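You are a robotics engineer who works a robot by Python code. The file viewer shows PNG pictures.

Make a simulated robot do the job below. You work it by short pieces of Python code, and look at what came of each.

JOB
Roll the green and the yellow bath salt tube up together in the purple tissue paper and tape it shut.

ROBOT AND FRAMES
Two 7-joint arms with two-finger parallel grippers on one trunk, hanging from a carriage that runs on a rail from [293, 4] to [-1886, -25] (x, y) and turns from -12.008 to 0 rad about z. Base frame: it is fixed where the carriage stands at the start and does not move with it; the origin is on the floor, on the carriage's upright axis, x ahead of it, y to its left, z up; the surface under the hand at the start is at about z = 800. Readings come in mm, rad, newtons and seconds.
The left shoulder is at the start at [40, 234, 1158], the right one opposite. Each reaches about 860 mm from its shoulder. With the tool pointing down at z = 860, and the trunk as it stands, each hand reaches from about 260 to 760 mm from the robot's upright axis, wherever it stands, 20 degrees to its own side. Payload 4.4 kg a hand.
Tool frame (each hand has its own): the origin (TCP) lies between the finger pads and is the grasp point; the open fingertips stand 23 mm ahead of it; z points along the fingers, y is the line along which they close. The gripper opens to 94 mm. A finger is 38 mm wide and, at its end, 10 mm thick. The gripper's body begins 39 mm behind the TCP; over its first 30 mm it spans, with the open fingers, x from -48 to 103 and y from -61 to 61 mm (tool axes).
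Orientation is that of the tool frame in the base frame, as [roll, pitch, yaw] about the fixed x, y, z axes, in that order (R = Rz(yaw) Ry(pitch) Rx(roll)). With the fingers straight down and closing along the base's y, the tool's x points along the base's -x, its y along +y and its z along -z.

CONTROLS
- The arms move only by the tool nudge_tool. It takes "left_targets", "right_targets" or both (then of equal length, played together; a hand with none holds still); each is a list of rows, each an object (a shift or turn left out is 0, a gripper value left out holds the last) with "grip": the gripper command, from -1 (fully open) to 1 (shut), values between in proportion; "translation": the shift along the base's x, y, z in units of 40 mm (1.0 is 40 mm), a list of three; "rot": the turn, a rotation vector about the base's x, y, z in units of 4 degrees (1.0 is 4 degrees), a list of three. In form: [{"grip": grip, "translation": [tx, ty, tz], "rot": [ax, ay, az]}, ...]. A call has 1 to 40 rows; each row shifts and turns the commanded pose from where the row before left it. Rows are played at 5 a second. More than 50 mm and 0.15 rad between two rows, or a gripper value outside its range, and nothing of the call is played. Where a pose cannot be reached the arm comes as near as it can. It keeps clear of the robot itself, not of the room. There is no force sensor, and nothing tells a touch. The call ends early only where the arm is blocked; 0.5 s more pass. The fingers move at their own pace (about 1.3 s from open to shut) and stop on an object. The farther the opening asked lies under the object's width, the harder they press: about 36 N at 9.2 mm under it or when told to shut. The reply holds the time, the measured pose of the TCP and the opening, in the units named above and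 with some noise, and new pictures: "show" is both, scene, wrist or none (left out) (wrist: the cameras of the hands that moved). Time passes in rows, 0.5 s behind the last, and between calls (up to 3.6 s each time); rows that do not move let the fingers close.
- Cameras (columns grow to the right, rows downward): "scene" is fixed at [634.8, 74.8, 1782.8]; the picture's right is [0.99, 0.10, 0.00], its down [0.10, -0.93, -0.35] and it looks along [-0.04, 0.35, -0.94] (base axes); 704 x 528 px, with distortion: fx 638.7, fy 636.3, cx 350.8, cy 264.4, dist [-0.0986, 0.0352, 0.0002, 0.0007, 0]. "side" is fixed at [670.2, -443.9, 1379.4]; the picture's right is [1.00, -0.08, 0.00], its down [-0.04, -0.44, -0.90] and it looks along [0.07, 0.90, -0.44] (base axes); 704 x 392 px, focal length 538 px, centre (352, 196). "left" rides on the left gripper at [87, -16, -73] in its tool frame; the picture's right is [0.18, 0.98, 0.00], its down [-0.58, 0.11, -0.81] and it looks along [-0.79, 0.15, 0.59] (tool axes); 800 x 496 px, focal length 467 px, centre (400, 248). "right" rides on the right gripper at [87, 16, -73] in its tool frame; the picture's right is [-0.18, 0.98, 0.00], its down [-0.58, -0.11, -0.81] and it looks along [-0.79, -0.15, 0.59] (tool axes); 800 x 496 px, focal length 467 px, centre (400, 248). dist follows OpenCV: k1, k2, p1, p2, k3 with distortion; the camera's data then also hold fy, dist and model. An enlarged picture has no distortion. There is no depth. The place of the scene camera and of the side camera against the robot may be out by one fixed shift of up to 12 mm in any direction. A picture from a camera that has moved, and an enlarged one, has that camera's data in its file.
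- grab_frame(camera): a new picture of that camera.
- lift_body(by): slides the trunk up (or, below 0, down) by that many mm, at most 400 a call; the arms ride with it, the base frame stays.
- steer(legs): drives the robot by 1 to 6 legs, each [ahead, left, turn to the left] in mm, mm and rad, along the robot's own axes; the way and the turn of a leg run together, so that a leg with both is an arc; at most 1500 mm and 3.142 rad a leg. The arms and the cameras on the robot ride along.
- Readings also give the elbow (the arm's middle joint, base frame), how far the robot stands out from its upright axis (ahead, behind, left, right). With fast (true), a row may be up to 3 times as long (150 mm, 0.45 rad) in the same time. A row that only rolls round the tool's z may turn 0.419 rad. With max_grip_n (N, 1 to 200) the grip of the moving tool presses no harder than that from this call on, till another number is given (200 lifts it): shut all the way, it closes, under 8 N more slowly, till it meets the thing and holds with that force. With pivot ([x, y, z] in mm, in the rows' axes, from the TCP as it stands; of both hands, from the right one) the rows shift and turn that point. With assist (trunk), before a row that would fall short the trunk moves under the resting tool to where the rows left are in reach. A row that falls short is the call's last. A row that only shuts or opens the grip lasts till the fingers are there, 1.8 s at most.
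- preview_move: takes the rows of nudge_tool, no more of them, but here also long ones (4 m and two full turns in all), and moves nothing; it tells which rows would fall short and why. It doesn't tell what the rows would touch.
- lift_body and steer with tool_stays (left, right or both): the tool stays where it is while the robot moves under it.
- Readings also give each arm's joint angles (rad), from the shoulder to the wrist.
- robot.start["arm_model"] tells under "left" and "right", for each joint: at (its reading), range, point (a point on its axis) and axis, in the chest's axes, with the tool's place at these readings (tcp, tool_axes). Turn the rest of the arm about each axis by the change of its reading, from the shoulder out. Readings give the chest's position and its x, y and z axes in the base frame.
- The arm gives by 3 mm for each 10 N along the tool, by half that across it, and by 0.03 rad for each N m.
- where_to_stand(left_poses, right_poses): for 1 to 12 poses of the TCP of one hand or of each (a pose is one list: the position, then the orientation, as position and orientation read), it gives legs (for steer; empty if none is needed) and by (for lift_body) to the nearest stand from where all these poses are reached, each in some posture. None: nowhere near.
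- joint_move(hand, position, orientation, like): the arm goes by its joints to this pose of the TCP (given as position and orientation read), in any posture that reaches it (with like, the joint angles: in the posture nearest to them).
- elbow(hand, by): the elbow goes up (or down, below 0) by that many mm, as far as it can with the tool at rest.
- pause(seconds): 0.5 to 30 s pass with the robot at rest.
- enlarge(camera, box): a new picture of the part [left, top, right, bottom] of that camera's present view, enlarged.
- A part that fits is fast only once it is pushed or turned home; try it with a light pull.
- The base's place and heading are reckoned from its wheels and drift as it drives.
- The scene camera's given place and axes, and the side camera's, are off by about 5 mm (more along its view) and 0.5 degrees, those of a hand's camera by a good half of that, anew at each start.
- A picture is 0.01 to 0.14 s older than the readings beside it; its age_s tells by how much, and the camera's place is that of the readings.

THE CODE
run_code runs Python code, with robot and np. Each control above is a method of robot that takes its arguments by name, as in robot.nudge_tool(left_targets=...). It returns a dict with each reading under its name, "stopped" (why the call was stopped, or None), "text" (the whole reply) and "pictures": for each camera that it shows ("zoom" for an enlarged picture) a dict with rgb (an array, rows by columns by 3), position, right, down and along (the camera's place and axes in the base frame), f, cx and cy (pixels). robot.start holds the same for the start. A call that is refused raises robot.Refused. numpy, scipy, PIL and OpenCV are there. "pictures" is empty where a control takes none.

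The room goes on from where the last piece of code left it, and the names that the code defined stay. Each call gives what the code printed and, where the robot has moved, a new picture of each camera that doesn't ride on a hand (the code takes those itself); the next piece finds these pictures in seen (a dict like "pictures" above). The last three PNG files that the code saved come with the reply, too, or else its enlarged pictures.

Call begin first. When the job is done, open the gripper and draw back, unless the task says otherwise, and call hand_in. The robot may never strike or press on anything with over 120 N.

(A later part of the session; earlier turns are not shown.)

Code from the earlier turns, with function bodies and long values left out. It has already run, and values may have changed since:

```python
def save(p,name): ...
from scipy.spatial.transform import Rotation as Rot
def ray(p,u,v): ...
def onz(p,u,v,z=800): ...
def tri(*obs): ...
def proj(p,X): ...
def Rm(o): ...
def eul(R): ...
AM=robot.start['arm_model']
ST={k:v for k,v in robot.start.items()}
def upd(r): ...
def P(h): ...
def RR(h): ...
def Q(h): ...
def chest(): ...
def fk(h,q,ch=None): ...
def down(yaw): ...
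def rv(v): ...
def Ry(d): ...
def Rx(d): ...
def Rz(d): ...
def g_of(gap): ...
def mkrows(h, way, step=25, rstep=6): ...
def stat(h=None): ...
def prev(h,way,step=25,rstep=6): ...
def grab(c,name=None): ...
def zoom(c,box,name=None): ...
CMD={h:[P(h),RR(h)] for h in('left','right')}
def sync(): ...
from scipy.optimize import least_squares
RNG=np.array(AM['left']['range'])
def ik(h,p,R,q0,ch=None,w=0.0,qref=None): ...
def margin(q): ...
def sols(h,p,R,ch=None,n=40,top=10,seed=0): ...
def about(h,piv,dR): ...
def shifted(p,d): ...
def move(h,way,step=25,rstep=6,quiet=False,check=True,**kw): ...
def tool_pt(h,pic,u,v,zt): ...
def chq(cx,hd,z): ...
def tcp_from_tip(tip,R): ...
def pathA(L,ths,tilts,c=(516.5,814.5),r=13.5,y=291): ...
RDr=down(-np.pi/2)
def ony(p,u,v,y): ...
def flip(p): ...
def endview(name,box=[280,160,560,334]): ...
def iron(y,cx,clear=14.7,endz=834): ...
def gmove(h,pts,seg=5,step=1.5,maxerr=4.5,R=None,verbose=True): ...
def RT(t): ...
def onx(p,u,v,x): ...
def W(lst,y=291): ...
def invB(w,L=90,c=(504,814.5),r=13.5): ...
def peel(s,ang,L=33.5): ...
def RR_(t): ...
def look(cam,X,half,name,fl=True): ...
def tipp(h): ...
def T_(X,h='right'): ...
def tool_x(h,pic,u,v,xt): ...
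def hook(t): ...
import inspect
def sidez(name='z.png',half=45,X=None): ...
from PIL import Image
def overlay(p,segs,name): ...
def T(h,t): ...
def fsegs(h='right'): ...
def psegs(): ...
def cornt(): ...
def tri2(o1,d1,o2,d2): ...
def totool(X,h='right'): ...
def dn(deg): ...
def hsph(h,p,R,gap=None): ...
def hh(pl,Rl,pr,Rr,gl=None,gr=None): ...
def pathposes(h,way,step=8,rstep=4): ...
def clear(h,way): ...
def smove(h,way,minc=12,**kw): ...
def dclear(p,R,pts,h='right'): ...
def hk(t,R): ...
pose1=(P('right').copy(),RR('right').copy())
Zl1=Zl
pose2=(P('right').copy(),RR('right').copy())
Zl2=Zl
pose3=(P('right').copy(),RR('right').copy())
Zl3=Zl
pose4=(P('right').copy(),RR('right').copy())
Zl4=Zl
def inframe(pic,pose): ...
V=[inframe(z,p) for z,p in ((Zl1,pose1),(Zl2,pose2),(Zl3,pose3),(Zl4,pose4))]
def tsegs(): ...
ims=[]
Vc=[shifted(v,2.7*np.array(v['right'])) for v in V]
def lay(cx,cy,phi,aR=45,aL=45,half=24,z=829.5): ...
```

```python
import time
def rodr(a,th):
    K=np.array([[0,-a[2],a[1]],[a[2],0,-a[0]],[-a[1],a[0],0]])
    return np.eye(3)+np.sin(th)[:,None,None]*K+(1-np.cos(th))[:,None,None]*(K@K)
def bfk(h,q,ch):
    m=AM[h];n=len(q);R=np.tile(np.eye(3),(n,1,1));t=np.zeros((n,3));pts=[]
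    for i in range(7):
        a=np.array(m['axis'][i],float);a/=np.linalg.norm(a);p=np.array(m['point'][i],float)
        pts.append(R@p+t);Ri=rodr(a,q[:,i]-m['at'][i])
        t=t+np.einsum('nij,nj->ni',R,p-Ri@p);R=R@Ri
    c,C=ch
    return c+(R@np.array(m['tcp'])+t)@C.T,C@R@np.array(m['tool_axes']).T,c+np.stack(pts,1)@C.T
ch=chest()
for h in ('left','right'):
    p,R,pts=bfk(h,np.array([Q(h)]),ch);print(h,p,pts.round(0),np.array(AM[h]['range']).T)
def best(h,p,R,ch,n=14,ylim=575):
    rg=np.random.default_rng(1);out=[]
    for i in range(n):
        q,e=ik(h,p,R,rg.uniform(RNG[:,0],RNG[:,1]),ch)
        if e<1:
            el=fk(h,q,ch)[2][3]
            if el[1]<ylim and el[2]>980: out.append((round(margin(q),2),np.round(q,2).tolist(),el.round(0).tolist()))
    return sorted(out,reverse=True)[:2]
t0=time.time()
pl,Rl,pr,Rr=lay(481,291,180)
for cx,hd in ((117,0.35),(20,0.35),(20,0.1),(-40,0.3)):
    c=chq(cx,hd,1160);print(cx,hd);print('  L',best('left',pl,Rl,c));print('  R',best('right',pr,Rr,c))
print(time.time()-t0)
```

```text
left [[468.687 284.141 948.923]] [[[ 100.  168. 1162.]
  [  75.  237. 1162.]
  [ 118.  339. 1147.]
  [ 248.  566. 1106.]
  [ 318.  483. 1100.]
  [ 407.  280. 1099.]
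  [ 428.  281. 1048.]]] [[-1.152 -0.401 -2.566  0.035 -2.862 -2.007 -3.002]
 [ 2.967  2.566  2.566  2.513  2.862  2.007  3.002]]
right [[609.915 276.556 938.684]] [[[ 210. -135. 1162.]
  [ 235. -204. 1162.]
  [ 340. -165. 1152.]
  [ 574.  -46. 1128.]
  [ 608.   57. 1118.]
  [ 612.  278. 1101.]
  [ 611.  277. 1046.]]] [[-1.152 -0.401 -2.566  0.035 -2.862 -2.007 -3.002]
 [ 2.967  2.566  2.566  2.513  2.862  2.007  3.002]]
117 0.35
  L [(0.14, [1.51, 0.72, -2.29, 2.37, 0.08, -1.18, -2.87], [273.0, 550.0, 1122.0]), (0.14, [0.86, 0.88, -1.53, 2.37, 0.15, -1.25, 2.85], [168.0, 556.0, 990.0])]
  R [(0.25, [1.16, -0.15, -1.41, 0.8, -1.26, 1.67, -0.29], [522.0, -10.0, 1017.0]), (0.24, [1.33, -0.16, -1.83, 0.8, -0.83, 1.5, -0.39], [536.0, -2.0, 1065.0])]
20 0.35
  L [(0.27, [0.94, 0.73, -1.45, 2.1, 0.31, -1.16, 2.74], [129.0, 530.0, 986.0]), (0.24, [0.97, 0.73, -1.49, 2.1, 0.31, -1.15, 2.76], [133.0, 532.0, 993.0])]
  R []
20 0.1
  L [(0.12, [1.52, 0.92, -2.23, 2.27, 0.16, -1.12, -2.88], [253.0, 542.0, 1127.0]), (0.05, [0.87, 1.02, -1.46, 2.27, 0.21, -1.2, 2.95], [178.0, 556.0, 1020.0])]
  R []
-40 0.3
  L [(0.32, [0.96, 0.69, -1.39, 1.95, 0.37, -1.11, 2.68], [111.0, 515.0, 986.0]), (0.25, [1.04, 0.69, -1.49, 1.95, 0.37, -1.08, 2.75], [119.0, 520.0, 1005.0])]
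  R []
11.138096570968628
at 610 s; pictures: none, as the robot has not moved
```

```python
def hloc(h,gap):
    s=-1 if h=='left' else 1;L=[]
    for sy in (-1,1):
        for z in (17,5):
            for x in (-13,0,13): L.append((x,sy*(gap/2+5),z,6.5))
        for z in (-10,-28):
            for x in (-9,9): L.append((x,sy*(gap/2+8),z,11))
    for x in (-22,0,22):
        for y in (-40,-13,13,40):
            for z in (-62,-85): L.append((x,y,z,25))
    L+= [(87,s*16,-73,24),(95,s*18,-85,24),(62,s*10,-105,16),(40,s*6,-115,16),(0,0,-115,42),(0,0,-163,60)]
    return np.array(L,float)
def hsph(h,p,R,gap=None):
    L=hloc(h,ST[h+'_finger_gap'] if gap is None else gap);return p+L[:,:3]@R.T,L[:,3]
HL={h:hloc(h,2)[24//2*0:] for h in ('left','right')}
def coarse(h):
    s=-1 if h=='left' else 1
    return np.array([(0,0,-20,20),(0,-38,-68,33),(0,38,-68,33),(0,0,-75,42),(90,s*17,-79,28),(52,s*9,-108,20),(0,0,-118,42),(0,0,-163,60)],float)
CO={h:coarse(h) for h in ('left','right')}
def armsph(h,q,ch):
    p,R,pts=bfk(h,q,ch);L=CO[h]
    A=p[:,None]+np.einsum('nij,kj->nki',R,L[:,:3]);r=list(L[:,3])
    ex=[pts[:,4]*f+pts[:,5]*(1-f) for f in (0.33,0.66,1.0)]+[pts[:,3],(pts[:,3]+pts[:,2])/2];r+=[42,45,50,72,50]
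    return p,R,np.concatenate([A,np.stack(ex,1)],1),np.array(r),pts
Mq=np.array([[0,1,0],[0,0,-1],[-1,0,0.]])
def helix(th,skew=45,Lb=31,a=12,b=5):
    ax=np.array([-np.cos(np.radians(skew)),0,np.sin(np.radians(skew))]);ts=np.linspace(0,1,21)
    Rs=Rot.from_rotvec(np.outer(ts*np.radians(th),ax)).as_matrix()
    d=np.array([0,0,a])+Lb*np.trapezoid(Rs[:,:,2],ts,axis=0)+b*Rs[-1][:,2]
    return Rs[-1],np.array([0,0,23])+0.93*d
def relpath(gam=90):
    K=[];G0=np.array([-22,11,24.]);R1,G1=helix(180)
    for f in (0,1/3,2/3): K.append((Rz(-15-75*f)@Mq,G0+(G1-G0)*f+np.array([-6,0,0])*np.sin(np.pi*f)))
    for th in (180,155,130,105,80,55,30): K.append(helix(th))
    for g in np.linspace(0,gam,5): K.append((Rx(g),np.array([0,0,23])+44*Rx(g/2)[:,2]))
    return K
def lrel(RE,G,sg): return G-20*RE[:,0]+23*RE[:,2],RE@np.diag([sg,-sg,-1.])
def resid(X,ch,rel,fin,wrot):
    # X (n,14); rel lists per row
    pl,Rl,Al,rl,ptl=armsph('left',X[:,:7],ch);pr,Rr,Ar,rr,ptr=armsph('right',X[:,7:],ch)
    dp=np.einsum('nji,nj->ni',Rr,pl-pr)-rel[0];dR=np.einsum('nji,njk->nik',Rr,Rl)-rel[1]
    out=[dp*1.0,dR.reshape(-1,9)*wrot[:,None]]
    out.append(fin[2][:,None]*np.c_[(pr-fin[0]),150*(Rr-fin[1]).reshape(-1,9)])
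    lo=np.tile(RNG[:,0],2);hi=np.tile(RNG[:,1],2)
    out.append(40*np.maximum(0,0.4-np.minimum(X-lo,hi-X)))
    D=np.linalg.norm(Al[:,:,None]-Ar[:,None],axis=3)-rl[:,None]-rr[None];D[:,0,0]=99
    out.append(0.4*np.maximum(0,18-D).sum(2))
    for A,r in ((Al,rl),(Ar,rr)):
        zl=A[:,:,2]-r;over=1/(1+np.exp(-(A[:,:,0]+r-400)/10))
        out.append(0.3*over*np.maximum(0,(925-125*fin[2])[:,None]-zl))
        out.append(0.4*np.maximum(0,A[:,:,1]+r-645));out.append(0.3*np.maximum(0,A[:,:,0]+r-800))
        out.append(0.3*np.maximum(0,170+r[:10]-np.linalg.norm(A[:,:10,:2]-ch[0][:2],axis=2)))
    out.append(0.04*np.c_[np.maximum(0,1050-ptl[:,3,2]),np.maximum(0,1050-ptr[:,3,2])])
    return np.concatenate(out,1)
def solve1(x0,ch,rel,fin,wrot,xprev=None,ws=6):
    def F(X):
        n=len(X);r=resid(X,ch,(np.tile(rel[0],(n,1)),np.tile(rel[1],(n,1,1))),(fin[0],fin[1],np.full(n,fin[2])),np.full(n,wrot))
        return np.c_[r,(ws if xprev is not None else 0.01)*(X-(x0 if xprev is None else xprev))]
    def J(x):
        r=F(np.vstack([x,x+1e-5*np.eye(14)]));return ((r[1:]-r[0])/1e-5).T
    s=least_squares(lambda x:F(x[None])[0],x0,J,max_nfev=40,method='lm');return s.x,s.cost
def solveall(X,ch,rels,fin,wrot,ws=10,it=40,wf=None):
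    N=len(X);RP=np.array([r[0] for r in rels]);RM=np.array([r[1] for r in rels])
    if wf is None: wf=np.zeros(N);wf[-1]=1
    Dm=np.kron(np.diff(np.eye(N),axis=0),np.eye(14))*ws
    def rs(X): return resid(X,ch,(RP,RM),(fin[0],fin[1],wf),wrot)
    def cost(X): return 0.5*((rs(X)**2).sum()+((Dm@X.ravel())**2).sum())
    lam=10;c=cost(X)
    for k in range(it):
        r=rs(X);Js=np.stack([(rs(X+1e-5*np.eye(14)[j])-r)/1e-5 for j in range(14)],2)
        H=Dm.T@Dm;g=H@X.ravel()
        for i in range(N): H[14*i:14*i+14,14*i:14*i+14]+=Js[i].T@Js[i];g[14*i:14*i+14]+=Js[i].T@r[i]
        for tr in range(6):
            Xn=X-np.linalg.solve(H+lam*np.eye(len(H)),g).reshape(N,14);cn=cost(Xn)
            if cn<c: X=Xn;c=cn;lam/=3;break
            lam*=5
    return X,c
def plan(phi,sg,base,cx=481,cy=291,nst=12,seed=0,aR=45,gam=90):
    ch=chq(*base);rels=[lrel(R,G,sg) for R,G in relpath(gam)];_,_,pr,Rr=lay(cx,cy,phi,aR=aR)
    rg=np.random.default_rng(seed);S=[]
    for i in range(nst):
        x0=np.r_[1.2,.6,-1.7,1.6,0,0,0,1.1,0,-1.6,1.5,0,0,0];x0[[4,5,6,11,12,13]]=rg.uniform(-1,1,6)*np.array([2.3,1.6,2.5]*2)
        x,c=solve1(x0,ch,rels[-1],(pr,Rr,1.),150)
        if c<250 and not any(np.abs(x-y).max()<0.5 for y,_ in S): S.append((x,c))
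    res=[]
    for x,c in S:
        X=[x]
        for rel in rels[-2::-1]: X.append(solve1(X[-1],ch,rel,(pr,Rr,0.),100,X[-1])[0])
        w=np.full(len(rels),25.);w[0]=w[-1]=150
        X,cc=solveall(np.array(X[::-1]),ch,rels,(pr,Rr),w,it=25);res.append((cc,c,X))
    return sorted(res,key=lambda t:t[0])
t0=time.time();PLN={}
for phi in (45,90,180):
    for sg in (-1,1):
        r=plan(phi,sg,(117,0.347,1160));PLN[phi,sg]=r
        print(phi,sg,[(round(a),round(b)) for a,b,_ in r],round(time.time()-t0))
```

```text
45 -1 [(64, 0), (85, 0), (1408, 38)] 4
45 1 [(70, 0)] 6
90 -1 [(59, 0), (67, 0), (93, 38), (102, 38), (151, 98), (326, 224)] 12
90 1 [(61, 3), (70, 0), (108, 38), (117, 38), (310, 223)] 17
180 -1 [(161, 76), (206, 122), (353, 247)] 20
180 1 [(159, 66), (363, 248)] 22
at 610 s; pictures: none, as the robot has not moved
```

```python
def show(X,base=(117,0.347,1160),every=1):
    ch=chq(*base);pl,Rl,Al,rl,ptl=armsph('left',X[:,:7],ch);pr,Rr,Ar,rr,ptr=armsph('right',X[:,7:],ch)
    D=np.linalg.norm(Al[:,:,None]-Ar[:,None],axis=3)-rl[:,None]-rr[None];D[:,0,0]=99
    for i in list(range(0,len(X)-1,every))+[len(X)-1]:
        print(i,'L',np.round(X[i,:7],1).tolist(),'R',np.round(X[i,7:],1).tolist(),'pr',pr[i].round(0),'zr',Rr[i][:,2].round(1),'zl',Rl[i][:,2].round(1),'el',ptl[i,3].round(0),ptr[i,3].round(0),'d%.0f'%D[i].min())
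for k in [(45,-1),(45,1),(90,-1),(180,-1),(180,1)]:
    print(k);show(PLN[k][0][2],every=3)
```

```text
(45, -1)
0 L [1.5, 0.8, -2.0, 2.1, 0.6, 1.6, 2.6] R [1.9, 0.3, -2.1, 2.1, -2.5, -0.7, -1.2] pr [ 381.  192. 1118.] zr [-0.8  0.6 -0. ] zl [-0.4 -0.5  0.7] el [ 245.  567. 1126.] [ 593. -183. 1269.] d54
3 L [1.6, 0.8, -2.2, 2.0, 0.2, 1.6, 2.6] R [1.8, 0.3, -2.2, 2.1, -2.2, -0.7, -0.7] pr [ 366.  184. 1050.] zr [-0.8  0.6  0. ] zl [-0.6 -0.7  0.4] el [ 237.  573. 1153.] [ 603. -172. 1222.] d85
6 L [1.7, 0.9, -2.0, 1.9, 0.1, 1.6, 2.5] R [1.6, 0.4, -2.1, 2.1, -1.7, -1.0, -0.5] pr [ 414.  203. 1077.] zr [-0.4  0.8  0.4] zl [-0.6 -0.8  0.1] el [ 235.  573. 1186.] [ 609. -183. 1160.] d98
9 L [1.8, 0.9, -2.0, 1.6, -0.1, 1.6, 2.5] R [1.5, 0.3, -2.0, 2.1, -1.0, -1.2, -0.3] pr [ 457.  252. 1081.] zr [0.2 0.9 0.5] zl [-0.4 -0.9 -0.2] el [ 231.  573. 1204.] [ 602. -144. 1114.] d99
12 L [1.8, 0.7, -2.0, 1.5, -0.4, 1.5, 2.5] R [1.4, 0.1, -1.8, 2.0, -0.2, -1.4, -0.1] pr [ 495.  285. 1002.] zr [ 0.6  0.8 -0.1] zl [-0.3 -0.7 -0.6] el [ 268.  553. 1206.] [ 588. -101. 1090.] d99
14 L [1.6, 0.6, -2.2, 1.5, -0.7, 1.3, 2.5] R [1.2, 0.1, -1.9, 1.9, 0.3, -1.4, 0.1] pr [453. 263. 846.] zr [ 0.5  0.5 -0.7] zl [-0.5 -0.5 -0.7] el [ 322.  517. 1141.] [ 560.  -79. 1023.] d55
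(45, 1)
0 L [1.2, 0.8, -1.6, 2.0, 1.1, 1.6, 0.0] R [2.0, 0.3, -2.1, 1.9, -2.0, -0.8, -0.9] pr [ 471.  244. 1155.] zr [-0.6  0.8  0.1] zl [-0.  -0.2  1. ] el [ 240.  555. 1056.] [ 587. -172. 1285.] d8
3 L [1.3, 0.9, -1.7, 2.0, 0.6, 1.6, 0.2] R [1.8, 0.4, -2.2, 2.1, -1.8, -0.9, -0.5] pr [ 421.  201. 1122.] zr [-0.5  0.8  0.3] zl [-0.3 -0.5  0.8] el [ 221.  572. 1084.] [ 601. -187. 1241.] d62
6 L [1.4, 0.9, -1.7, 1.7, 0.3, 1.6, -0.1] R [1.7, 0.3, -2.1, 2.1, -1.4, -1.0, -0.2] pr [ 455.  221. 1118.] zr [-0.2  0.8  0.5] zl [-0.4 -0.8  0.5] el [ 231.  573. 1118.] [ 608. -180. 1185.] d93
9 L [1.5, 0.9, -1.7, 1.5, -0.1, 1.6, -0.3] R [1.5, 0.3, -2.0, 2.1, -0.9, -1.1, 0.0] pr [ 479.  254. 1083.] zr [0.2 0.9 0.4] zl [-0.4 -0.9 -0. ] el [ 236.  573. 1147.] [ 605. -152. 1139.] d99
12 L [1.6, 0.8, -1.8, 1.5, -0.5, 1.6, -0.4] R [1.5, 0.1, -1.9, 2.1, -0.1, -1.3, 0.0] pr [491. 283. 995.] zr [ 0.5  0.8 -0.2] zl [-0.4 -0.7 -0.6] el [ 263.  559. 1163.] [ 592. -101. 1111.] d99
14 L [1.4, 0.6, -2.0, 1.5, -0.9, 1.4, -0.5] R [1.3, 0.0, -1.9, 1.9, 0.4, -1.4, 0.1] pr [453. 262. 846.] zr [ 0.5  0.5 -0.7] zl [-0.5 -0.5 -0.7] el [ 306.  526. 1109.] [ 563.  -72. 1038.] d55
(90, -1)
0 L [1.2, -0.0, -0.5, 2.1, 2.5, -0.2, 1.5] R [1.6, 0.5, -0.7, 2.0, -0.3, 0.7, -2.5] pr [ 423.   56. 1462.] zr [-0.7  0.6  0.3] zl [-0.2 -0.6  0.8] el [ 418.  339. 1047.] [ 606. -258. 1181.] d54
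3 L [1.2, 0.2, -0.5, 2.1, 2.5, -0.6, 1.5] R [1.5, 0.7, -0.8, 2.1, 0.1, 0.8, -2.0] pr [ 424.   30. 1402.] zr [-0.8  0.5  0.3] zl [-0.3 -0.8  0.5] el [ 396.  395. 1049.] [ 598. -303. 1153.] d85
6 L [1.2, 0.4, -0.5, 2.1, 2.4, -0.8, 1.1] R [1.4, 0.7, -1.0, 2.1, 0.3, 0.5, -1.6] pr [ 470.   85. 1354.] zr [-0.6  0.6  0.5] zl [-0.1 -1.   0.3] el [ 344.  475. 1057.] [ 596. -300. 1117.] d98
9 L [1.2, 0.7, -0.6, 2.0, 2.3, -1.0, 0.7] R [1.3, 0.7, -1.2, 2.1, 0.5, 0.2, -1.3] pr [ 524.  152. 1245.] zr [-0.3  0.9  0.4] zl [ 0.2 -1.  -0.1] el [ 262.  545. 1062.] [ 591. -302. 1092.] d99
12 L [1.0, 0.9, -1.0, 1.9, 2.1, -1.2, 0.4] R [1.3, 0.5, -1.5, 2.0, 0.6, -0.3, -1.1] pr [ 545.  229. 1036.] zr [-0.   1.  -0.2] zl [ 0.2 -0.8 -0.5] el [ 194.  573. 1050.] [ 597. -253. 1074.] d99
14 L [0.9, 0.9, -1.2, 1.8, 1.9, -1.1, 0.3] R [1.2, 0.3, -1.8, 1.9, 0.7, -0.7, -0.9] pr [481. 251. 846.] zr [-0.   0.7 -0.7] zl [ 0.  -0.7 -0.7] el [ 165.  569. 1016.] [ 585. -166. 1031.] d55
(180, -1)
0 L [1.2, -0.0, -0.8, 2.1, 0.9, 1.0, 2.5] R [1.8, 0.1, -0.5, 1.7, -0.8, 1.6, -1.6] pr [ 352.  107. 1462.] zr [-0.7  0.4 -0.6] zl [-0.6  0.2  0.8] el [ 419.  333. 1047.] [ 573.  -98. 1280.] d54
3 L [1.2, 0.3, -0.8, 2.1, 0.7, 0.8, 2.6] R [1.7, 0.2, -0.7, 1.5, -0.5, 1.6, -1.1] pr [ 423.  105. 1448.] zr [-0.9  0.2 -0.4] zl [-0.5 -0.4  0.8] el [ 367.  445. 1055.] [ 590. -125. 1250.] d85
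6 L [1.2, 0.6, -0.7, 2.1, 0.4, 0.5, 2.4] R [1.7, 0.2, -0.8, 1.3, -0.5, 1.6, -0.7] pr [ 510.  156. 1426.] zr [-0.9  0.4 -0.2] zl [-0.1 -0.7  0.7] el [ 301.  518. 1064.] [ 594. -122. 1227.] d98
9 L [1.1, 0.8, -0.8, 2.1, 0.1, 0.1, 2.3] R [1.7, 0.2, -1.0, 1.0, -0.6, 1.5, -0.4] pr [ 600.  220. 1344.] zr [-0.8  0.6 -0.3] zl [ 0.5 -0.7  0.5] el [ 229.  563. 1064.] [ 594. -113. 1217.] d99
12 L [1.0, 0.9, -1.1, 2.1, -0.0, -0.4, 2.3] R [1.6, 0.0, -1.3, 0.8, -1.0, 1.5, -0.3] pr [ 662.  296. 1160.] zr [-0.5  0.5 -0.7] zl [ 0.9 -0.3  0.1] el [ 185.  571. 1036.] [ 581.  -66. 1197.] d99
14 L [0.6, 0.8, -1.2, 2.4, 0.2, -1.3, 2.6] R [1.2, -0.1, -1.6, 0.8, -1.1, 1.6, -0.3] pr [522. 290. 845.] zr [-0.7  0.  -0.7] zl [ 0.7 -0.  -0.7] el [137. 535. 943.] [ 531.  -10. 1039.] d53
(180, 1)
0 L [1.6, -0.0, -1.6, 2.1, -2.4, -1.6, 1.3] R [1.6, 0.2, -0.7, 2.1, -0.4, 1.6, -1.7] pr [ 310.   17. 1315.] zr [-0.7 -0.1 -0.7] zl [-0.7  0.2  0.7] el [ 439.  329. 1160.] [ 601. -139. 1209.] d8
3 L [1.6, 0.1, -1.9, 2.1, -2.2, -1.6, 1.2] R [1.6, 0.5, -1.0, 2.0, -0.3, 1.6, -1.2] pr [ 386.   31. 1267.] zr [-0.8 -0.1 -0.5] zl [-0.5 -0.2  0.8] el [ 418.  387. 1163.] [ 608. -222. 1195.] d62
6 L [1.6, 0.4, -2.0, 2.1, -1.9, -1.5, 0.9] R [1.6, 0.5, -1.2, 1.7, -0.4, 1.6, -0.8] pr [ 496.   96. 1246.] zr [-0.9  0.1 -0.4] zl [-0.1 -0.4  0.9] el [ 367.  470. 1169.] [ 609. -226. 1186.] d93
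9 L [1.6, 0.6, -2.1, 2.1, -1.5, -1.4, 0.5] R [1.6, 0.4, -1.3, 1.3, -0.6, 1.6, -0.5] pr [ 594.  169. 1187.] zr [-0.8  0.3 -0.5] zl [ 0.5 -0.4  0.7] el [ 326.  514. 1161.] [ 608. -178. 1191.] d99
12 L [1.6, 0.6, -2.1, 2.1, -0.7, -1.3, 0.2] R [1.6, 0.1, -1.5, 1.0, -0.9, 1.5, -0.4] pr [ 660.  248. 1089.] zr [-0.5  0.3 -0.8] zl [ 1.  -0.1  0.2] el [ 307.  529. 1148.] [ 591.  -92. 1189.] d99
14 L [1.4, 0.8, -2.2, 2.4, 0.1, -1.2, 0.2] R [1.3, -0.1, -1.7, 0.8, -1.0, 1.6, -0.3] pr [522. 290. 845.] zr [-0.7  0.  -0.7] zl [ 0.7 -0.  -0.7] el [ 258.  556. 1099.] [ 532.   -9. 1044.] d54
at 610 s; pictures: none, as the robot has not moved
```

```python
WJ=np.array([2.5,2.5,2.5,1.2,.5,.8,.25]*2)
src=inspect.getsource(solveall).replace("np.eye(14))*ws","np.diag(WJ))*ws");exec(src)
t0=time.time()
for base in ((117,0.6,1160),(130,0.8,1160)):
    for sg in (-1,1):
        r=plan(180,sg,base,nst=14);PLN[180,sg,base]=r
        print(base,sg,[(round(a),round(b)) for a,b,_ in r],round(time.time()-t0))
        for k in r[:2]: show(k[2],base,every=4);print()
```

```text
(117, 0.6, 1160) -1 [(70, 13), (114, 57), (169, 116)] 4
0 L [1.1, 0.7, -1.3, 2.1, 1.7, 1.0, 2.5] R [1.3, 0.2, -1.1, 1.3, 0.0, 1.3, -2.6] pr [ 505.  338. 1233.] zr [-0.9  0.2  0.5] zl [ 0.5 -0.   0.9] el [ 120.  559. 1044.] [ 609.   -7. 1072.] d54
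4 L [1.1, 0.8, -1.3, 2.1, 1.1, 0.6, 2.5] R [1.3, 0.3, -1.2, 1.3, 0.2, 1.5, -1.6] pr [ 534.  287. 1200.] zr [-0.9  0.   0.5] zl [ 0.5 -0.5  0.7] el [ 100.  566. 1052.] [ 616.  -31. 1060.] d89
8 L [1.1, 0.8, -1.3, 2.1, 0.6, 0.1, 2.1] R [1.2, 0.3, -1.2, 1.1, -0.0, 1.5, -0.9] pr [ 582.  297. 1112.] zr [-0.9  0.3  0.4] zl [ 0.8 -0.6  0.2] el [  81.  571. 1055.] [ 622.  -56. 1048.] d99
12 L [1.1, 0.8, -1.4, 2.1, 0.4, -0.7, 2.1] R [1.2, 0.3, -1.3, 1.1, -0.7, 1.4, -0.3] pr [602. 326. 982.] zr [-0.8  0.4 -0.3] zl [ 0.9 -0.2 -0.4] el [ 103.  559. 1032.] [ 622.  -52. 1051.] d99
14 L [0.9, 0.6, -1.5, 2.2, 0.3, -1.2, 2.6] R [1.1, 0.2, -1.4, 1.2, -1.2, 1.5, -0.1] pr [522. 291. 846.] zr [-0.7  0.  -0.7] zl [ 0.7 -0.  -0.7] el [119. 521. 966.] [ 598.  -29. 1012.] d54

0 L [1.7, 0.5, -1.8, 2.1, -1.3, -1.6, -0.9] R [1.5, 0.3, -1.3, 1.3, 0.2, 1.5, -2.6] pr [ 526.  265. 1276.] zr [-0.9 -0.   0.3] zl [0.3 0.  0.9] el [ 220.  531. 1196.] [ 637.  -49. 1143.] d54
4 L [1.7, 0.5, -2.0, 2.1, -1.5, -1.6, -1.3] R [1.5, 0.4, -1.3, 1.3, 0.1, 1.6, -1.2] pr [ 529.  251. 1252.] zr [-1.  -0.   0.2] zl [ 0.3 -0.2  0.9] el [ 215.  535. 1185.] [ 641.  -59. 1149.] d89
8 L [1.7, 0.5, -2.1, 2.1, -1.3, -1.4, -2.1] R [1.5, 0.4, -1.4, 1.2, -0.2, 1.6, -0.4] pr [ 575.  268. 1179.] zr [-1.   0.2 -0.2] zl [ 0.7 -0.2  0.7] el [ 210.  539. 1172.] [ 644.  -70. 1156.] d99
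12 L [1.7, 0.4, -2.2, 2.1, -0.5, -1.0, -2.6] R [1.5, 0.4, -1.5, 1.1, -0.8, 1.6, -0.1] pr [ 623.  279. 1035.] zr [-0.7  0.1 -0.7] zl [ 1.  -0.1 -0. ] el [ 227.  528. 1180.] [ 639.  -55. 1140.] d99
14 L [1.6, 0.4, -2.4, 2.2, 0.2, -1.0, -2.8] R [1.3, 0.2, -1.6, 1.2, -1.0, 1.4, -0.2] pr [522. 291. 846.] zr [-0.7 -0.  -0.7] zl [ 0.7 -0.  -0.7] el [ 249.  512. 1163.] [ 608.  -23. 1046.] d54

(117, 0.6, 1160) 1 [(78, 6), (117, 38), (180, 117)] 8
0 L [1.3, 0.6, -1.1, 2.0, -0.2, -0.8, 1.6] R [1.2, 0.1, -1.2, 1.0, 0.7, 1.4, -2.6] pr [ 599.  363. 1225.] zr [-0.4  0.1  0.9] zl [0.9 0.1 0.4] el [ 162.  556. 1089.] [ 586.   22. 1052.] d8
4 L [1.3, 0.7, -1.1, 2.1, -0.1, -0.3, 1.0] R [1.2, 0.2, -1.2, 1.1, 0.7, 1.6, -1.5] pr [ 596.  307. 1205.] zr [-0.4 -0.1  0.9] zl [ 0.9 -0.4  0.3] el [ 141.  565. 1096.] [ 597.   -2. 1044.] d67
8 L [1.2, 0.8, -1.3, 2.1, 0.0, -0.2, -0.1] R [1.2, 0.3, -1.3, 1.0, 0.2, 1.5, -0.6] pr [ 602.  308. 1111.] zr [-0.8  0.3  0.5] zl [ 0.9 -0.5  0.1] el [  99.  573. 1075.] [ 615.  -41. 1044.] d99
12 L [1.2, 0.8, -1.5, 2.1, 0.3, -0.7, -0.9] R [1.3, 0.3, -1.3, 1.0, -0.7, 1.4, -0.3] pr [602. 322. 975.] zr [-0.8  0.4 -0.3] zl [ 0.9 -0.2 -0.4] el [ 110.  563. 1048.] [ 622.  -49. 1054.] d99
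14 L [1.0, 0.6, -1.7, 2.2, 0.3, -1.1, -0.4] R [1.2, 0.2, -1.5, 1.2, -1.2, 1.5, -0.1] pr [522. 291. 846.] zr [-0.7  0.  -0.7] zl [ 0.7 -0.  -0.7] el [137. 533. 997.] [ 599.  -29. 1016.] d54

0 L [1.6, 0.5, -2.2, 2.1, -2.5, -1.2, 1.1] R [1.8, 0.4, -1.6, 1.9, 2.5, -1.6, -0.5] pr [ 403.  170. 1116.] zr [-0.5 -0.4 -0.8] zl [-0.1 -0.9  0.5] el [ 206.  541. 1168.] [ 631.  -65. 1252.] d8
4 L [1.6, 0.5, -2.2, 2.0, -2.5, -1.2, 0.9] R [1.8, 0.4, -1.6, 1.8, 2.5, -1.6, 0.9] pr [ 432.  187. 1131.] zr [-0.5 -0.3 -0.8] zl [-0.  -0.9  0.4] el [ 196.  547. 1163.] [ 631.  -69. 1256.] d67
8 L [1.6, 0.6, -2.1, 1.9, -2.0, -1.4, 0.1] R [1.9, 0.4, -1.6, 1.5, 2.5, -1.5, 1.7] pr [ 501.  266. 1183.] zr [-0.6  0.  -0.8] zl [ 0.3 -0.6  0.7] el [ 189.  550. 1156.] [ 626.  -63. 1266.] d99
12 L [1.6, 0.5, -2.1, 2.1, -0.7, -1.3, 0.1] R [1.7, 0.3, -1.8, 1.2, 2.5, -1.3, 2.5] pr [ 607.  337. 1084.] zr [-0.6  0.3 -0.8] zl [1.  0.1 0.2] el [ 202.  543. 1149.] [ 627.  -32. 1218.] d99
14 L [1.5, 0.5, -2.2, 2.2, 0.2, -1.0, 0.1] R [1.5, 0.2, -2.0, 1.2, 2.5, -1.2, 2.8] pr [522. 291. 846.] zr [-0.7  0.  -0.7] zl [ 0.7  0.  -0.7] el [ 215.  533. 1115.] [ 612.    1. 1109.] d54

(130, 0.8, 1160) -1 [(55, 4), (97, 49), (127, 75), (307, 211)] 12
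0 L [1.2, 0.5, -1.2, 2.0, 1.4, 0.9, 2.4] R [1.3, 0.4, -0.9, 1.6, -0.1, 1.2, -2.6] pr [ 473.  298. 1278.] zr [-1.  -0.   0.3] zl [ 0.3 -0.2  0.9] el [ 113.  527. 1044.] [ 661.   14. 1076.] d54
4 L [1.2, 0.6, -1.2, 2.1, 0.8, 0.5, 2.5] R [1.2, 0.5, -1.0, 1.6, 0.1, 1.5, -1.7] pr [ 518.  257. 1229.] zr [-0.9 -0.2  0.4] zl [ 0.5 -0.6  0.6] el [  89.  539. 1056.] [ 668.  -16. 1060.] d89
8 L [1.2, 0.6, -1.3, 2.1, 0.3, -0.1, 2.3] R [1.2, 0.6, -1.1, 1.4, -0.0, 1.5, -0.9] pr [ 576.  292. 1144.] zr [-0.9  0.1  0.3] zl [ 0.8 -0.5  0.2] el [  69.  546. 1063.] [ 673.  -45. 1047.] d99
12 L [1.2, 0.6, -1.5, 2.1, 0.4, -0.8, 2.3] R [1.2, 0.6, -1.2, 1.4, -0.7, 1.4, -0.1] pr [583. 320. 992.] zr [-0.9  0.3 -0.4] zl [ 0.9 -0.1 -0.4] el [  86.  535. 1039.] [ 673.  -47. 1045.] d99
14 L [1.0, 0.5, -1.6, 2.1, 0.4, -1.1, 2.6] R [1.1, 0.5, -1.4, 1.5, -1.2, 1.4, 0.0] pr [521. 291. 846.] zr [-0.7  0.  -0.7] zl [ 0.7 -0.  -0.7] el [101. 504. 983.] [ 652.  -33. 1003.] d54

0 L [1.7, 0.3, -1.9, 2.0, -1.1, -1.6, -1.0] R [1.3, 0.5, -1.1, 1.5, 0.2, 1.5, -2.6] pr [ 538.  281. 1244.] zr [-0.9 -0.1  0.5] zl [0.5 0.1 0.9] el [ 191.  506. 1203.] [ 675.  -13. 1090.] d54
4 L [1.7, 0.3, -2.0, 2.1, -1.3, -1.6, -1.4] R [1.3, 0.6, -1.2, 1.5, 0.2, 1.6, -1.2] pr [ 541.  263. 1223.] zr [-0.9 -0.2  0.4] zl [ 0.5 -0.1  0.9] el [ 188.  509. 1197.] [ 680.  -26. 1094.] d89
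8 L [1.7, 0.3, -2.1, 2.1, -1.1, -1.4, -2.2] R [1.4, 0.6, -1.2, 1.4, -0.2, 1.6, -0.4] pr [ 571.  279. 1150.] zr [-1.  0. -0.] zl [ 0.8 -0.1  0.6] el [ 184.  513. 1185.] [ 686.  -43. 1102.] d99
12 L [1.7, 0.2, -2.2, 2.1, -0.3, -1.0, -2.6] R [1.3, 0.6, -1.3, 1.4, -0.8, 1.6, 0.0] pr [ 600.  284. 1006.] zr [-0.8  0.  -0.6] zl [ 1.  -0.  -0.2] el [ 199.  501. 1200.] [ 684.  -46. 1088.] d99
14 L [1.7, 0.2, -2.4, 2.1, 0.2, -0.9, -2.7] R [1.1, 0.5, -1.5, 1.5, -1.1, 1.3, 0.0] pr [522. 291. 846.] zr [-0.7 -0.  -0.7] zl [ 0.7 -0.  -0.7] el [ 223.  486. 1182.] [ 659.  -29. 1023.] d55

(130, 0.8, 1160) 1 [(57, 0), (62, 0), (132, 51), (136, 75), (258, 163)] 17
0 L [1.3, 0.4, -1.2, 1.9, -0.3, -1.0, 1.6] R [1.2, 0.4, -1.3, 1.3, 0.9, 1.4, -2.6] pr [ 600.  383. 1191.] zr [-0.3  0.2  0.9] zl [0.9 0.3 0.3] el [ 150.  523. 1084.] [ 646.   29. 1052.] d8
4 L [1.3, 0.5, -1.2, 2.0, -0.1, -0.6, 1.1] R [1.2, 0.5, -1.4, 1.4, 0.9, 1.6, -1.5] pr [ 600.  325. 1178.] zr [-0.3 -0.   0.9] zl [ 1.  -0.1  0.3] el [ 129.  534. 1093.] [ 656.    5. 1045.] d67
8 L [1.3, 0.5, -1.4, 2.1, 0.1, -0.5, -0.1] R [1.2, 0.6, -1.4, 1.3, 0.4, 1.6, -0.6] pr [ 598.  310. 1096.] zr [-0.8  0.1  0.6] zl [ 1.  -0.2  0. ] el [  98.  543. 1078.] [ 669.  -31. 1047.] d99
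12 L [1.2, 0.5, -1.5, 2.1, 0.4, -0.8, -0.7] R [1.3, 0.6, -1.4, 1.3, -0.5, 1.4, -0.2] pr [581. 316. 973.] zr [-0.9  0.2 -0.3] zl [ 0.9 -0.1 -0.5] el [  97.  536. 1052.] [ 677.  -40. 1063.] d99
14 L [1.1, 0.4, -1.7, 2.1, 0.3, -1.1, -0.4] R [1.2, 0.5, -1.5, 1.5, -1.1, 1.3, -0.0] pr [521. 291. 846.] zr [-0.7  0.  -0.7] zl [ 0.7 -0.  -0.7] el [ 111.  511. 1002.] [ 662.  -27. 1030.] d55

0 L [1.3, 0.4, -1.1, 2.0, -0.4, -0.9, 1.5] R [1.2, 0.3, -1.1, 1.3, 0.6, 1.4, -2.6] pr [ 571.  359. 1258.] zr [-0.5 -0.1  0.9] zl [0.9 0.2 0.5] el [ 145.  526. 1088.] [ 636.   48. 1052.] d8
4 L [1.3, 0.5, -1.2, 2.1, -0.2, -0.5, 0.9] R [1.2, 0.4, -1.1, 1.4, 0.6, 1.6, -1.5] pr [ 576.  307. 1230.] zr [-0.5 -0.2  0.8] zl [ 0.9 -0.2  0.4] el [ 123.  537. 1095.] [ 648.   22. 1045.] d67
8 L [1.3, 0.6, -1.3, 2.1, 0.0, -0.4, -0.1] R [1.2, 0.5, -1.2, 1.3, 0.2, 1.5, -0.6] pr [ 592.  320. 1135.] zr [-0.9  0.1  0.5] zl [ 1.  -0.3  0.1] el [  83.  546. 1078.] [ 665.  -19. 1045.] d99
12 L [1.2, 0.6, -1.5, 2.1, 0.4, -0.8, -0.7] R [1.2, 0.6, -1.3, 1.3, -0.7, 1.4, -0.1] pr [581. 320. 983.] zr [-0.9  0.2 -0.3] zl [ 0.9 -0.1 -0.4] el [  89.  537. 1049.] [ 672.  -38. 1049.] d99
14 L [1.1, 0.5, -1.7, 2.1, 0.3, -1.1, -0.5] R [1.1, 0.5, -1.4, 1.5, -1.2, 1.4, 0.0] pr [521. 291. 846.] zr [-0.7  0.  -0.7] zl [ 0.7 -0.  -0.7] el [109. 510. 999.] [ 655.  -32. 1010.] d55
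at 610 s; pictures: none, as the robot has not moved
```

```python
Sc0=grab('scene');Sd0=grab('side')
smove('right',[([620,170,1000],dn(20))],step=20,rstep=6)
r=upd(robot.steer(legs=[[0,0,0.36]],tool_stays='both'));print(r['text'])
CMD['left']=[P('left').copy(),RR('left').copy()];CMD['right']=[P('right').copy(),RR('right').copy()]
stat()
```

```text
hand-hand clearance 50 (np.int64(24), np.int64(20), array([610.625, 268.438, 943.75 ])) final eul deg [180.   0.  20.]
right p [621.2 171.6 998. ] err [ 1.2  1.6 -2. ] rerr [ 0.289  0.652 -0.464] gap 1.4 q [1.53, 0.3, -1.54, 1.58, 1.54, -1.58, -1.86] elb [610.3, -154.9, 1158.2]
t: 616.1
left_position: [472.0, 280.3, 949.5]
left_orientation: [3.022, 0.372, 2.888]
left_finger_gap: 94.1
left_joint angles: [1.361, 0.387, -1.562, 2.026, 1.033, -1.389, 0.733]
left_elbow: [196.1, 518.6, 1099.5]
right_position: [623.6, 167.7, 999.6]
right_orientation: [-3.132, 0.008, 0.331]
right_finger_gap: 1.4
right_joint angles: [1.499, 0.798, -1.515, 1.92, 1.536, -1.583, -1.651]
right_elbow: [676.1, -157.6, 1154.3]
trunk travel left (down, up): [-390.0, 380.0]
robot x, y, heading: [119.0, 0.5, 0.702]
stands out: [597.0, 94.0, 405.0, 549.0]
chest position: [118.1, 1.6, 1172.7]
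chest axes: [[0.7641, 0.645, 0.0], [-0.645, 0.7641, 0.0001], [0.0001, 0.0, 1.0]]
left p [472.  280.3 949.5] err [0. 0. 0.] rerr [0. 0. 0.] gap 94.1 q [1.36, 0.39, -1.56, 2.03, 1.03, -1.39, 0.73] elb [196.1, 518.6, 1099.5]
right p [623.6 167.7 999.6] err [0. 0. 0.] rerr [0. 0. 0.] gap 1.4 q [1.5, 0.8, -1.52, 1.92, 1.54, -1.58, -1.65] elb [676.1, -157.6, 1154.3]
at 616 s; pictures: scene, side
```

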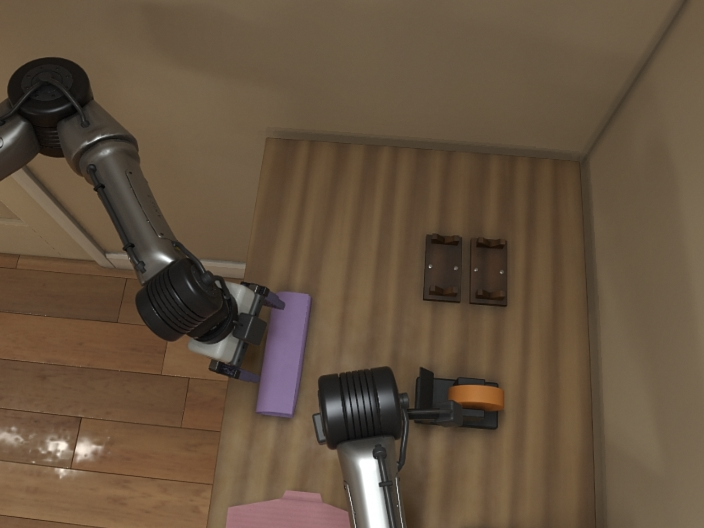

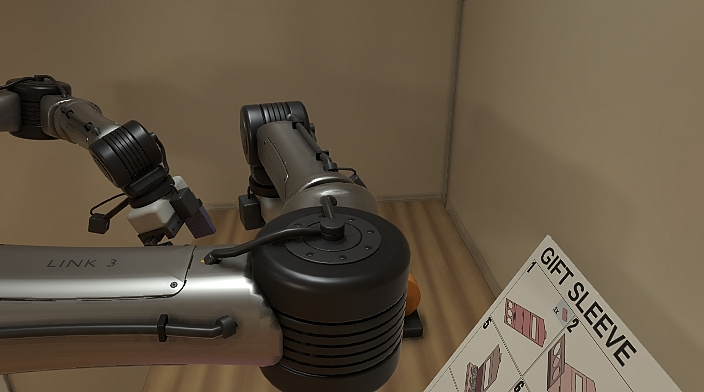

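```python
smove('right',[([600,130,990],dn(-40)),([570,115,960],dn(-90)),([545,115,885],Rx(15)@RDr)],step=20,rstep=6)
G=grab('right','r.png')
u,v=proj(G,[504,215,815]);print(u,v)
Zr=flip(zoom('right',[u-130,v-75,u+130,v+90]));save(Zr,'z.png')
```

```text
hand-hand clearance 70 (np.int64(20), np.int64(26), array([565., 115., 945.])) final eul deg [180.  15. -90.]
right p [545.7 112.8 885.3] err [ 0.7 -2.2  0.3] rerr [-0.218  0.088  0.012] gap 1.4 q [1.18, 0.97, -1.57, 2.26, 1.09, -1.23, 0.46] elb [654.8, -235.8, 1085.4]
514.5505512826687 169.02514144207373
at 621 s; pictures: scene, side, r.png, z.png
```

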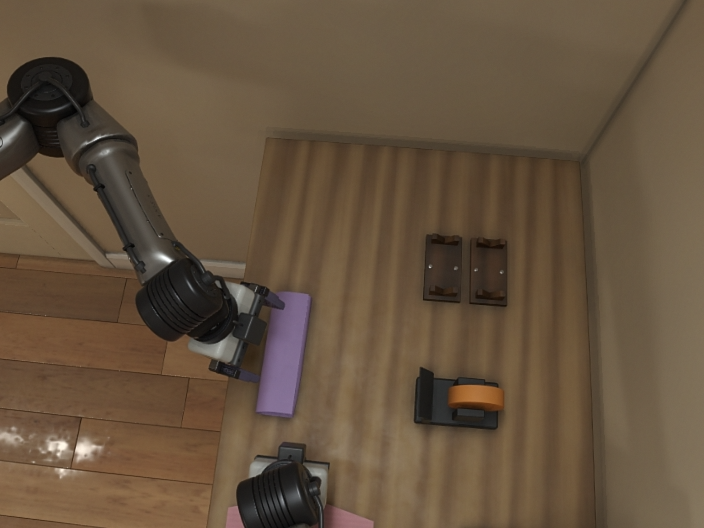

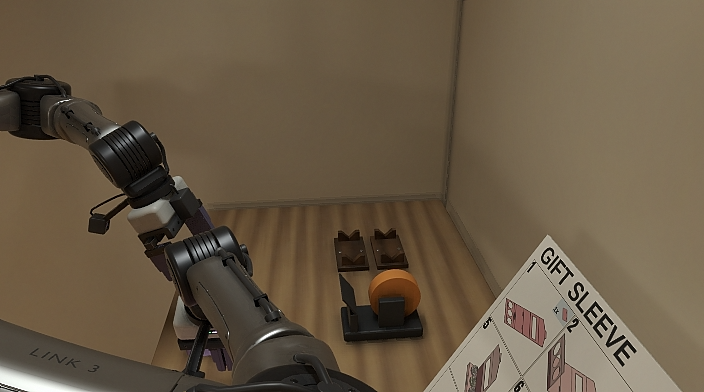

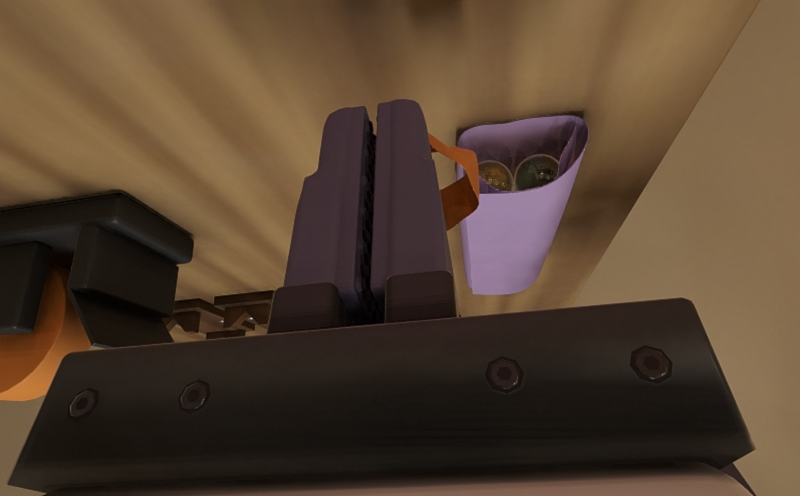

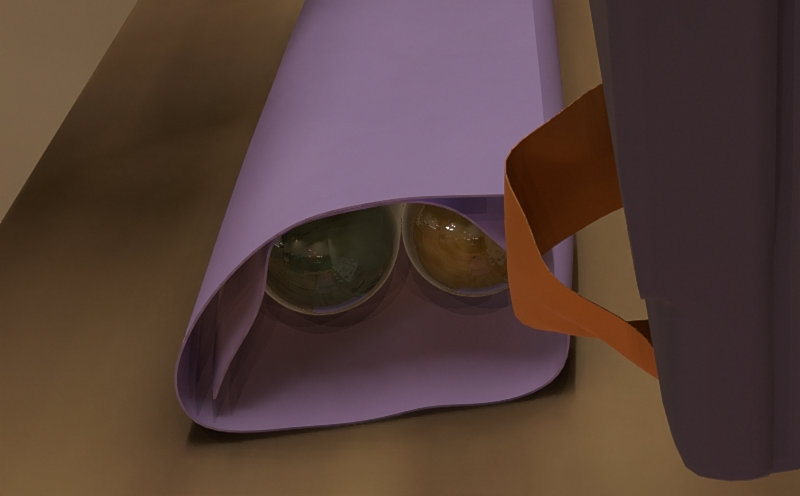

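```python
def rcam(p): return shifted(p,3.8*RR('right')[:,1])
Zb=rcam(Zr)
print('green',onz(Zb,335,248,814.5),'yellow',onz(Zb,463,236,814.5))
print('paper end: left',onz(Zb,176,375,812),'right',onz(Zb,572,345,812))
print('corner',onz(rcam(G),268,318,883.7))
smove('right',[([556,115,880],Rx(17)@RDr)],step=10)
RLd=dn(179.5)
smove('left',[([500,291,930],RLd,1.0),([516,291,885],RLd,1.0)],step=12,rstep=4,max_grip_n=20)
def ev(name,X=[495,215,822],w=135):
    G=grab('right');u,v=proj(G,X)
    p=flip(zoom('right',[u-w,v-w*0.5,u+w,v+w*0.74]));save(p,name);return rcam(p)
Zb=ev('z.png',[504,215,822]);grab('left','l.png');
```

```text
green [489.307 225.799 814.5  ] yellow [510.613 224.179 814.5  ]
paper end: left [468.278 197.849 812.   ] right [526.62  190.861 812.   ]
corner [613.655 192.711 883.7  ]
hand-hand clearance 79 (np.int64(6), np.int64(26), array([550.5, 115. , 882.5])) final eul deg [180.  17. -90.]
right p [556.9 114.3 879.8] err [ 0.9 -0.7 -0.2] rerr [0.189 0.087 0.13 ] gap 1.4 q [1.18, 1.0, -1.55, 2.25, 1.09, -1.19, 0.43] elb [653.5, -244.0, 1078.2]
hand-hand clearance 81 (np.int64(6), np.int64(26), array([488.   , 286.414, 938.357])) final eul deg [180.   0. 179.]
left p [515.6 290.8 886.2] err [-0.4 -0.2  1.2] rerr [ 0.207  0.112 -0.164] gap 34.4 q [1.32, 0.2, -1.56, 1.58, 1.32, -1.54, 0.68] elb [246.3, 474.1, 1066.9]
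at 625 s; pictures: scene, side, z.png, l.png
```

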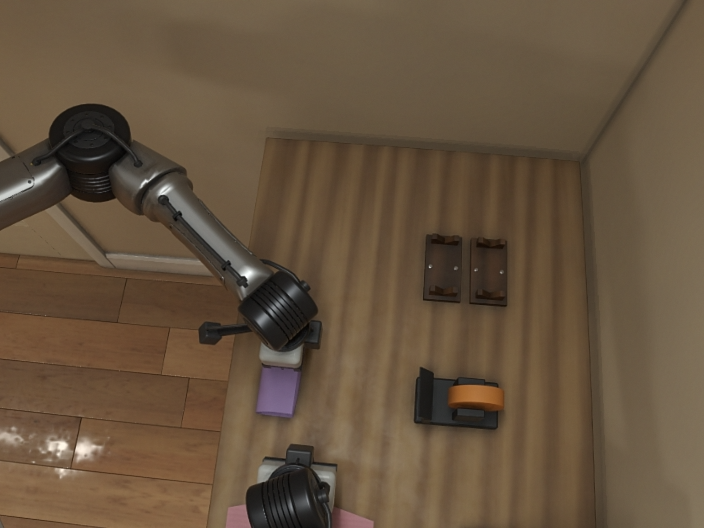

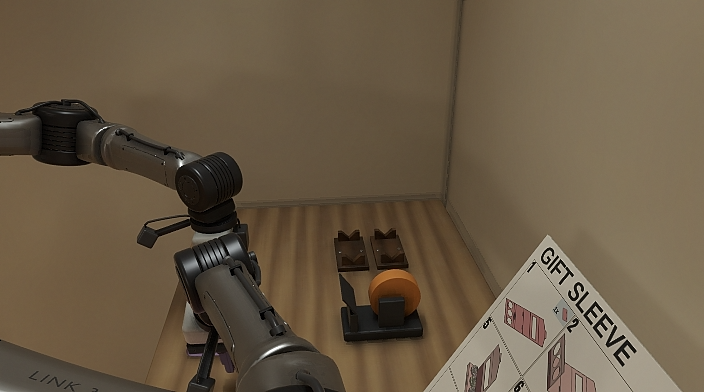

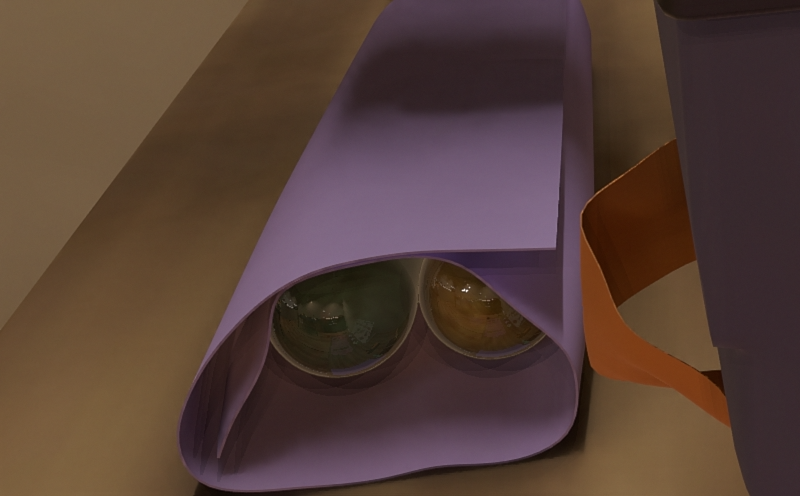

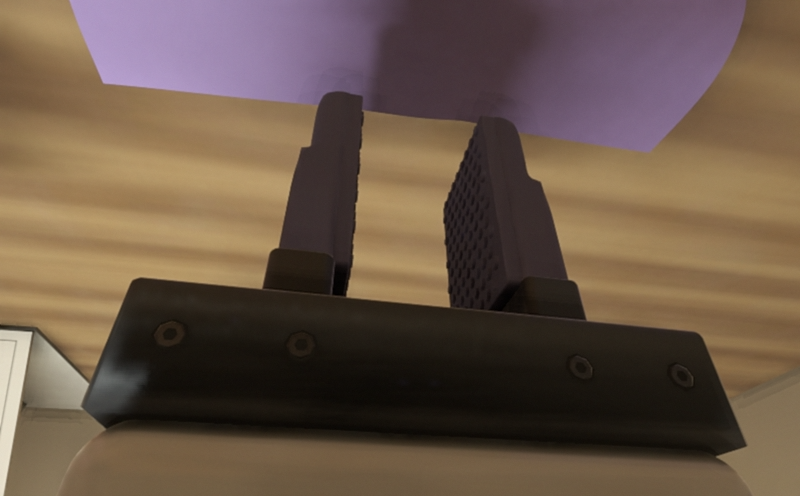

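```python
print('green',onz(Zb,345,305,814.5),'gap',onz(Zb,419,298,814.5),'left',onz(Zb,272,310,814.5))
print('flap corner',ony(Zb,557,248,193),'flap far',onz(Zb,565,30,832),'sides',ony(Zb,179,440,195),ony(Zb,583,380,193))
Gl=grab('left');print('flap edge from left cam',onz(Gl,104,83,832),onz(Gl,650,152,832))
upd(robot.pause(seconds=0.8));stat('left')
Sc=grab('scene');Zc=zoom('scene',[230,270,390,430],'c.png')
```

```text
green [488.95  228.231 814.5  ] gap [501.229 227.319 814.5  ] left [476.805 229.837 814.5  ]
flap corner [526.85  193.    836.788] flap far [528.481 318.69  832.   ] sides [469.911 195.    812.881] [528.179 193.    814.72 ]
flap edge from left cam [527.408 198.942 832.   ] [524.428 380.706 832.   ]
left p [515.4 290.9 886.5] err [-0.6 -0.1  1.5] rerr [ 0.207  0.112 -0.164] gap 0.3 q [1.32, 0.2, -1.56, 1.59, 1.32, -1.54, 0.68] elb [246.3, 474.1, 1066.9]
at 627 s; pictures: scene, side, c.png
```

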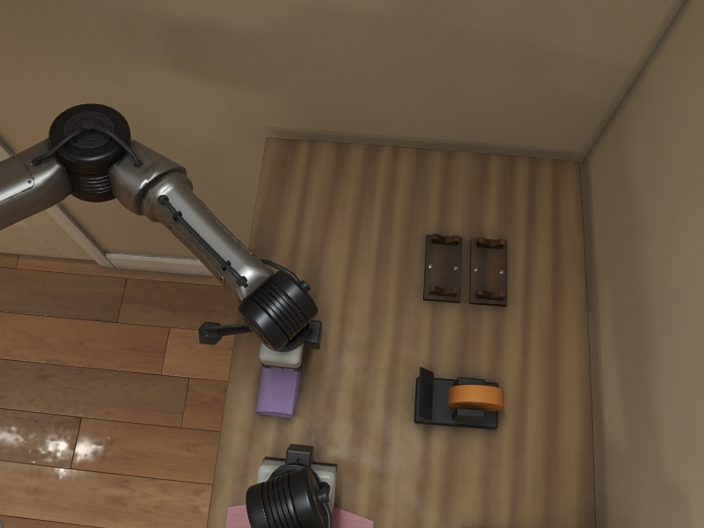

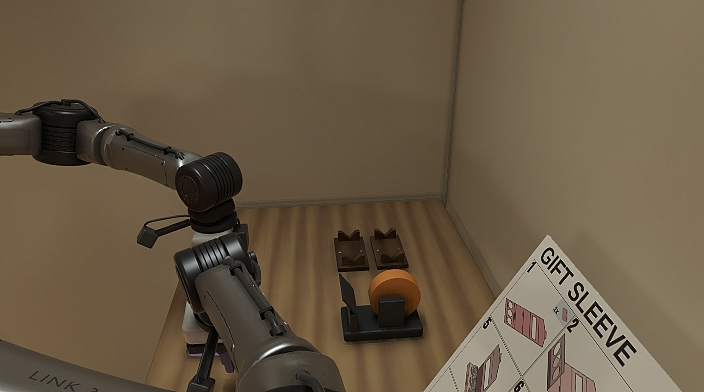

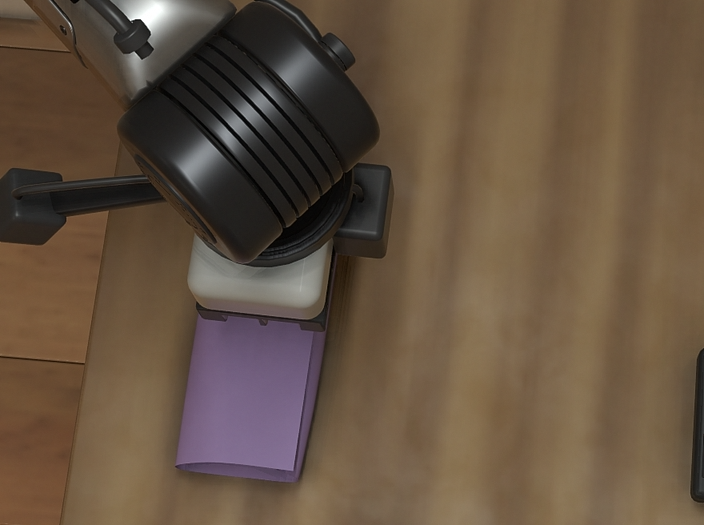

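```python
move('left',[([511,290,862],RLd)],step=6)
CMD['left'][0]=P('left').copy()
gmove('left',[[510.5,290,854],[510.5,290,849.8]],seg=4,step=1.5,maxerr=4)
Zb=ev('z0.png',[500,215,826])
gmove('left',[[494,290,849.8]],seg=5,step=1.5,maxerr=4.5)
Zb=ev('z.png',[495,215,826])
```

```text
left p [512.  288.7 863. ] err [ 1.  -1.3  1. ] rerr [ 0.207  0.112 -0.164] gap 0.3 q [1.3, 0.2, -1.6, 1.58, 1.3, -1.5, 0.68] elb [242.4, 473.1, 1059.8]
   [511.2 289.2 859.5] [-0.3    0.067 -0.5  ]
   [510.7 289.  857.2] [-0.3   -0.567  0.2  ]
   [510.7 289.2 853.5] [ 0.2 -0.8 -0.5]
   [510.9 289.1 850.3] [ 0.4 -0.9 -1.6]
   [510.5 289.2 849.8] [ 0.  -0.8  0. ]
   [507.4 290.4 850.8] [1.025 0.4   1.   ]
   [503.1 291.4 851.5] [0.85 1.4  1.7 ]
   [498.3 289.5 851.5] [ 0.175 -0.5    1.7  ]
   [493.  289.9 851.1] [-1.  -0.1  1.3]
at 635 s; pictures: scene, side, z0.png, z.png
```

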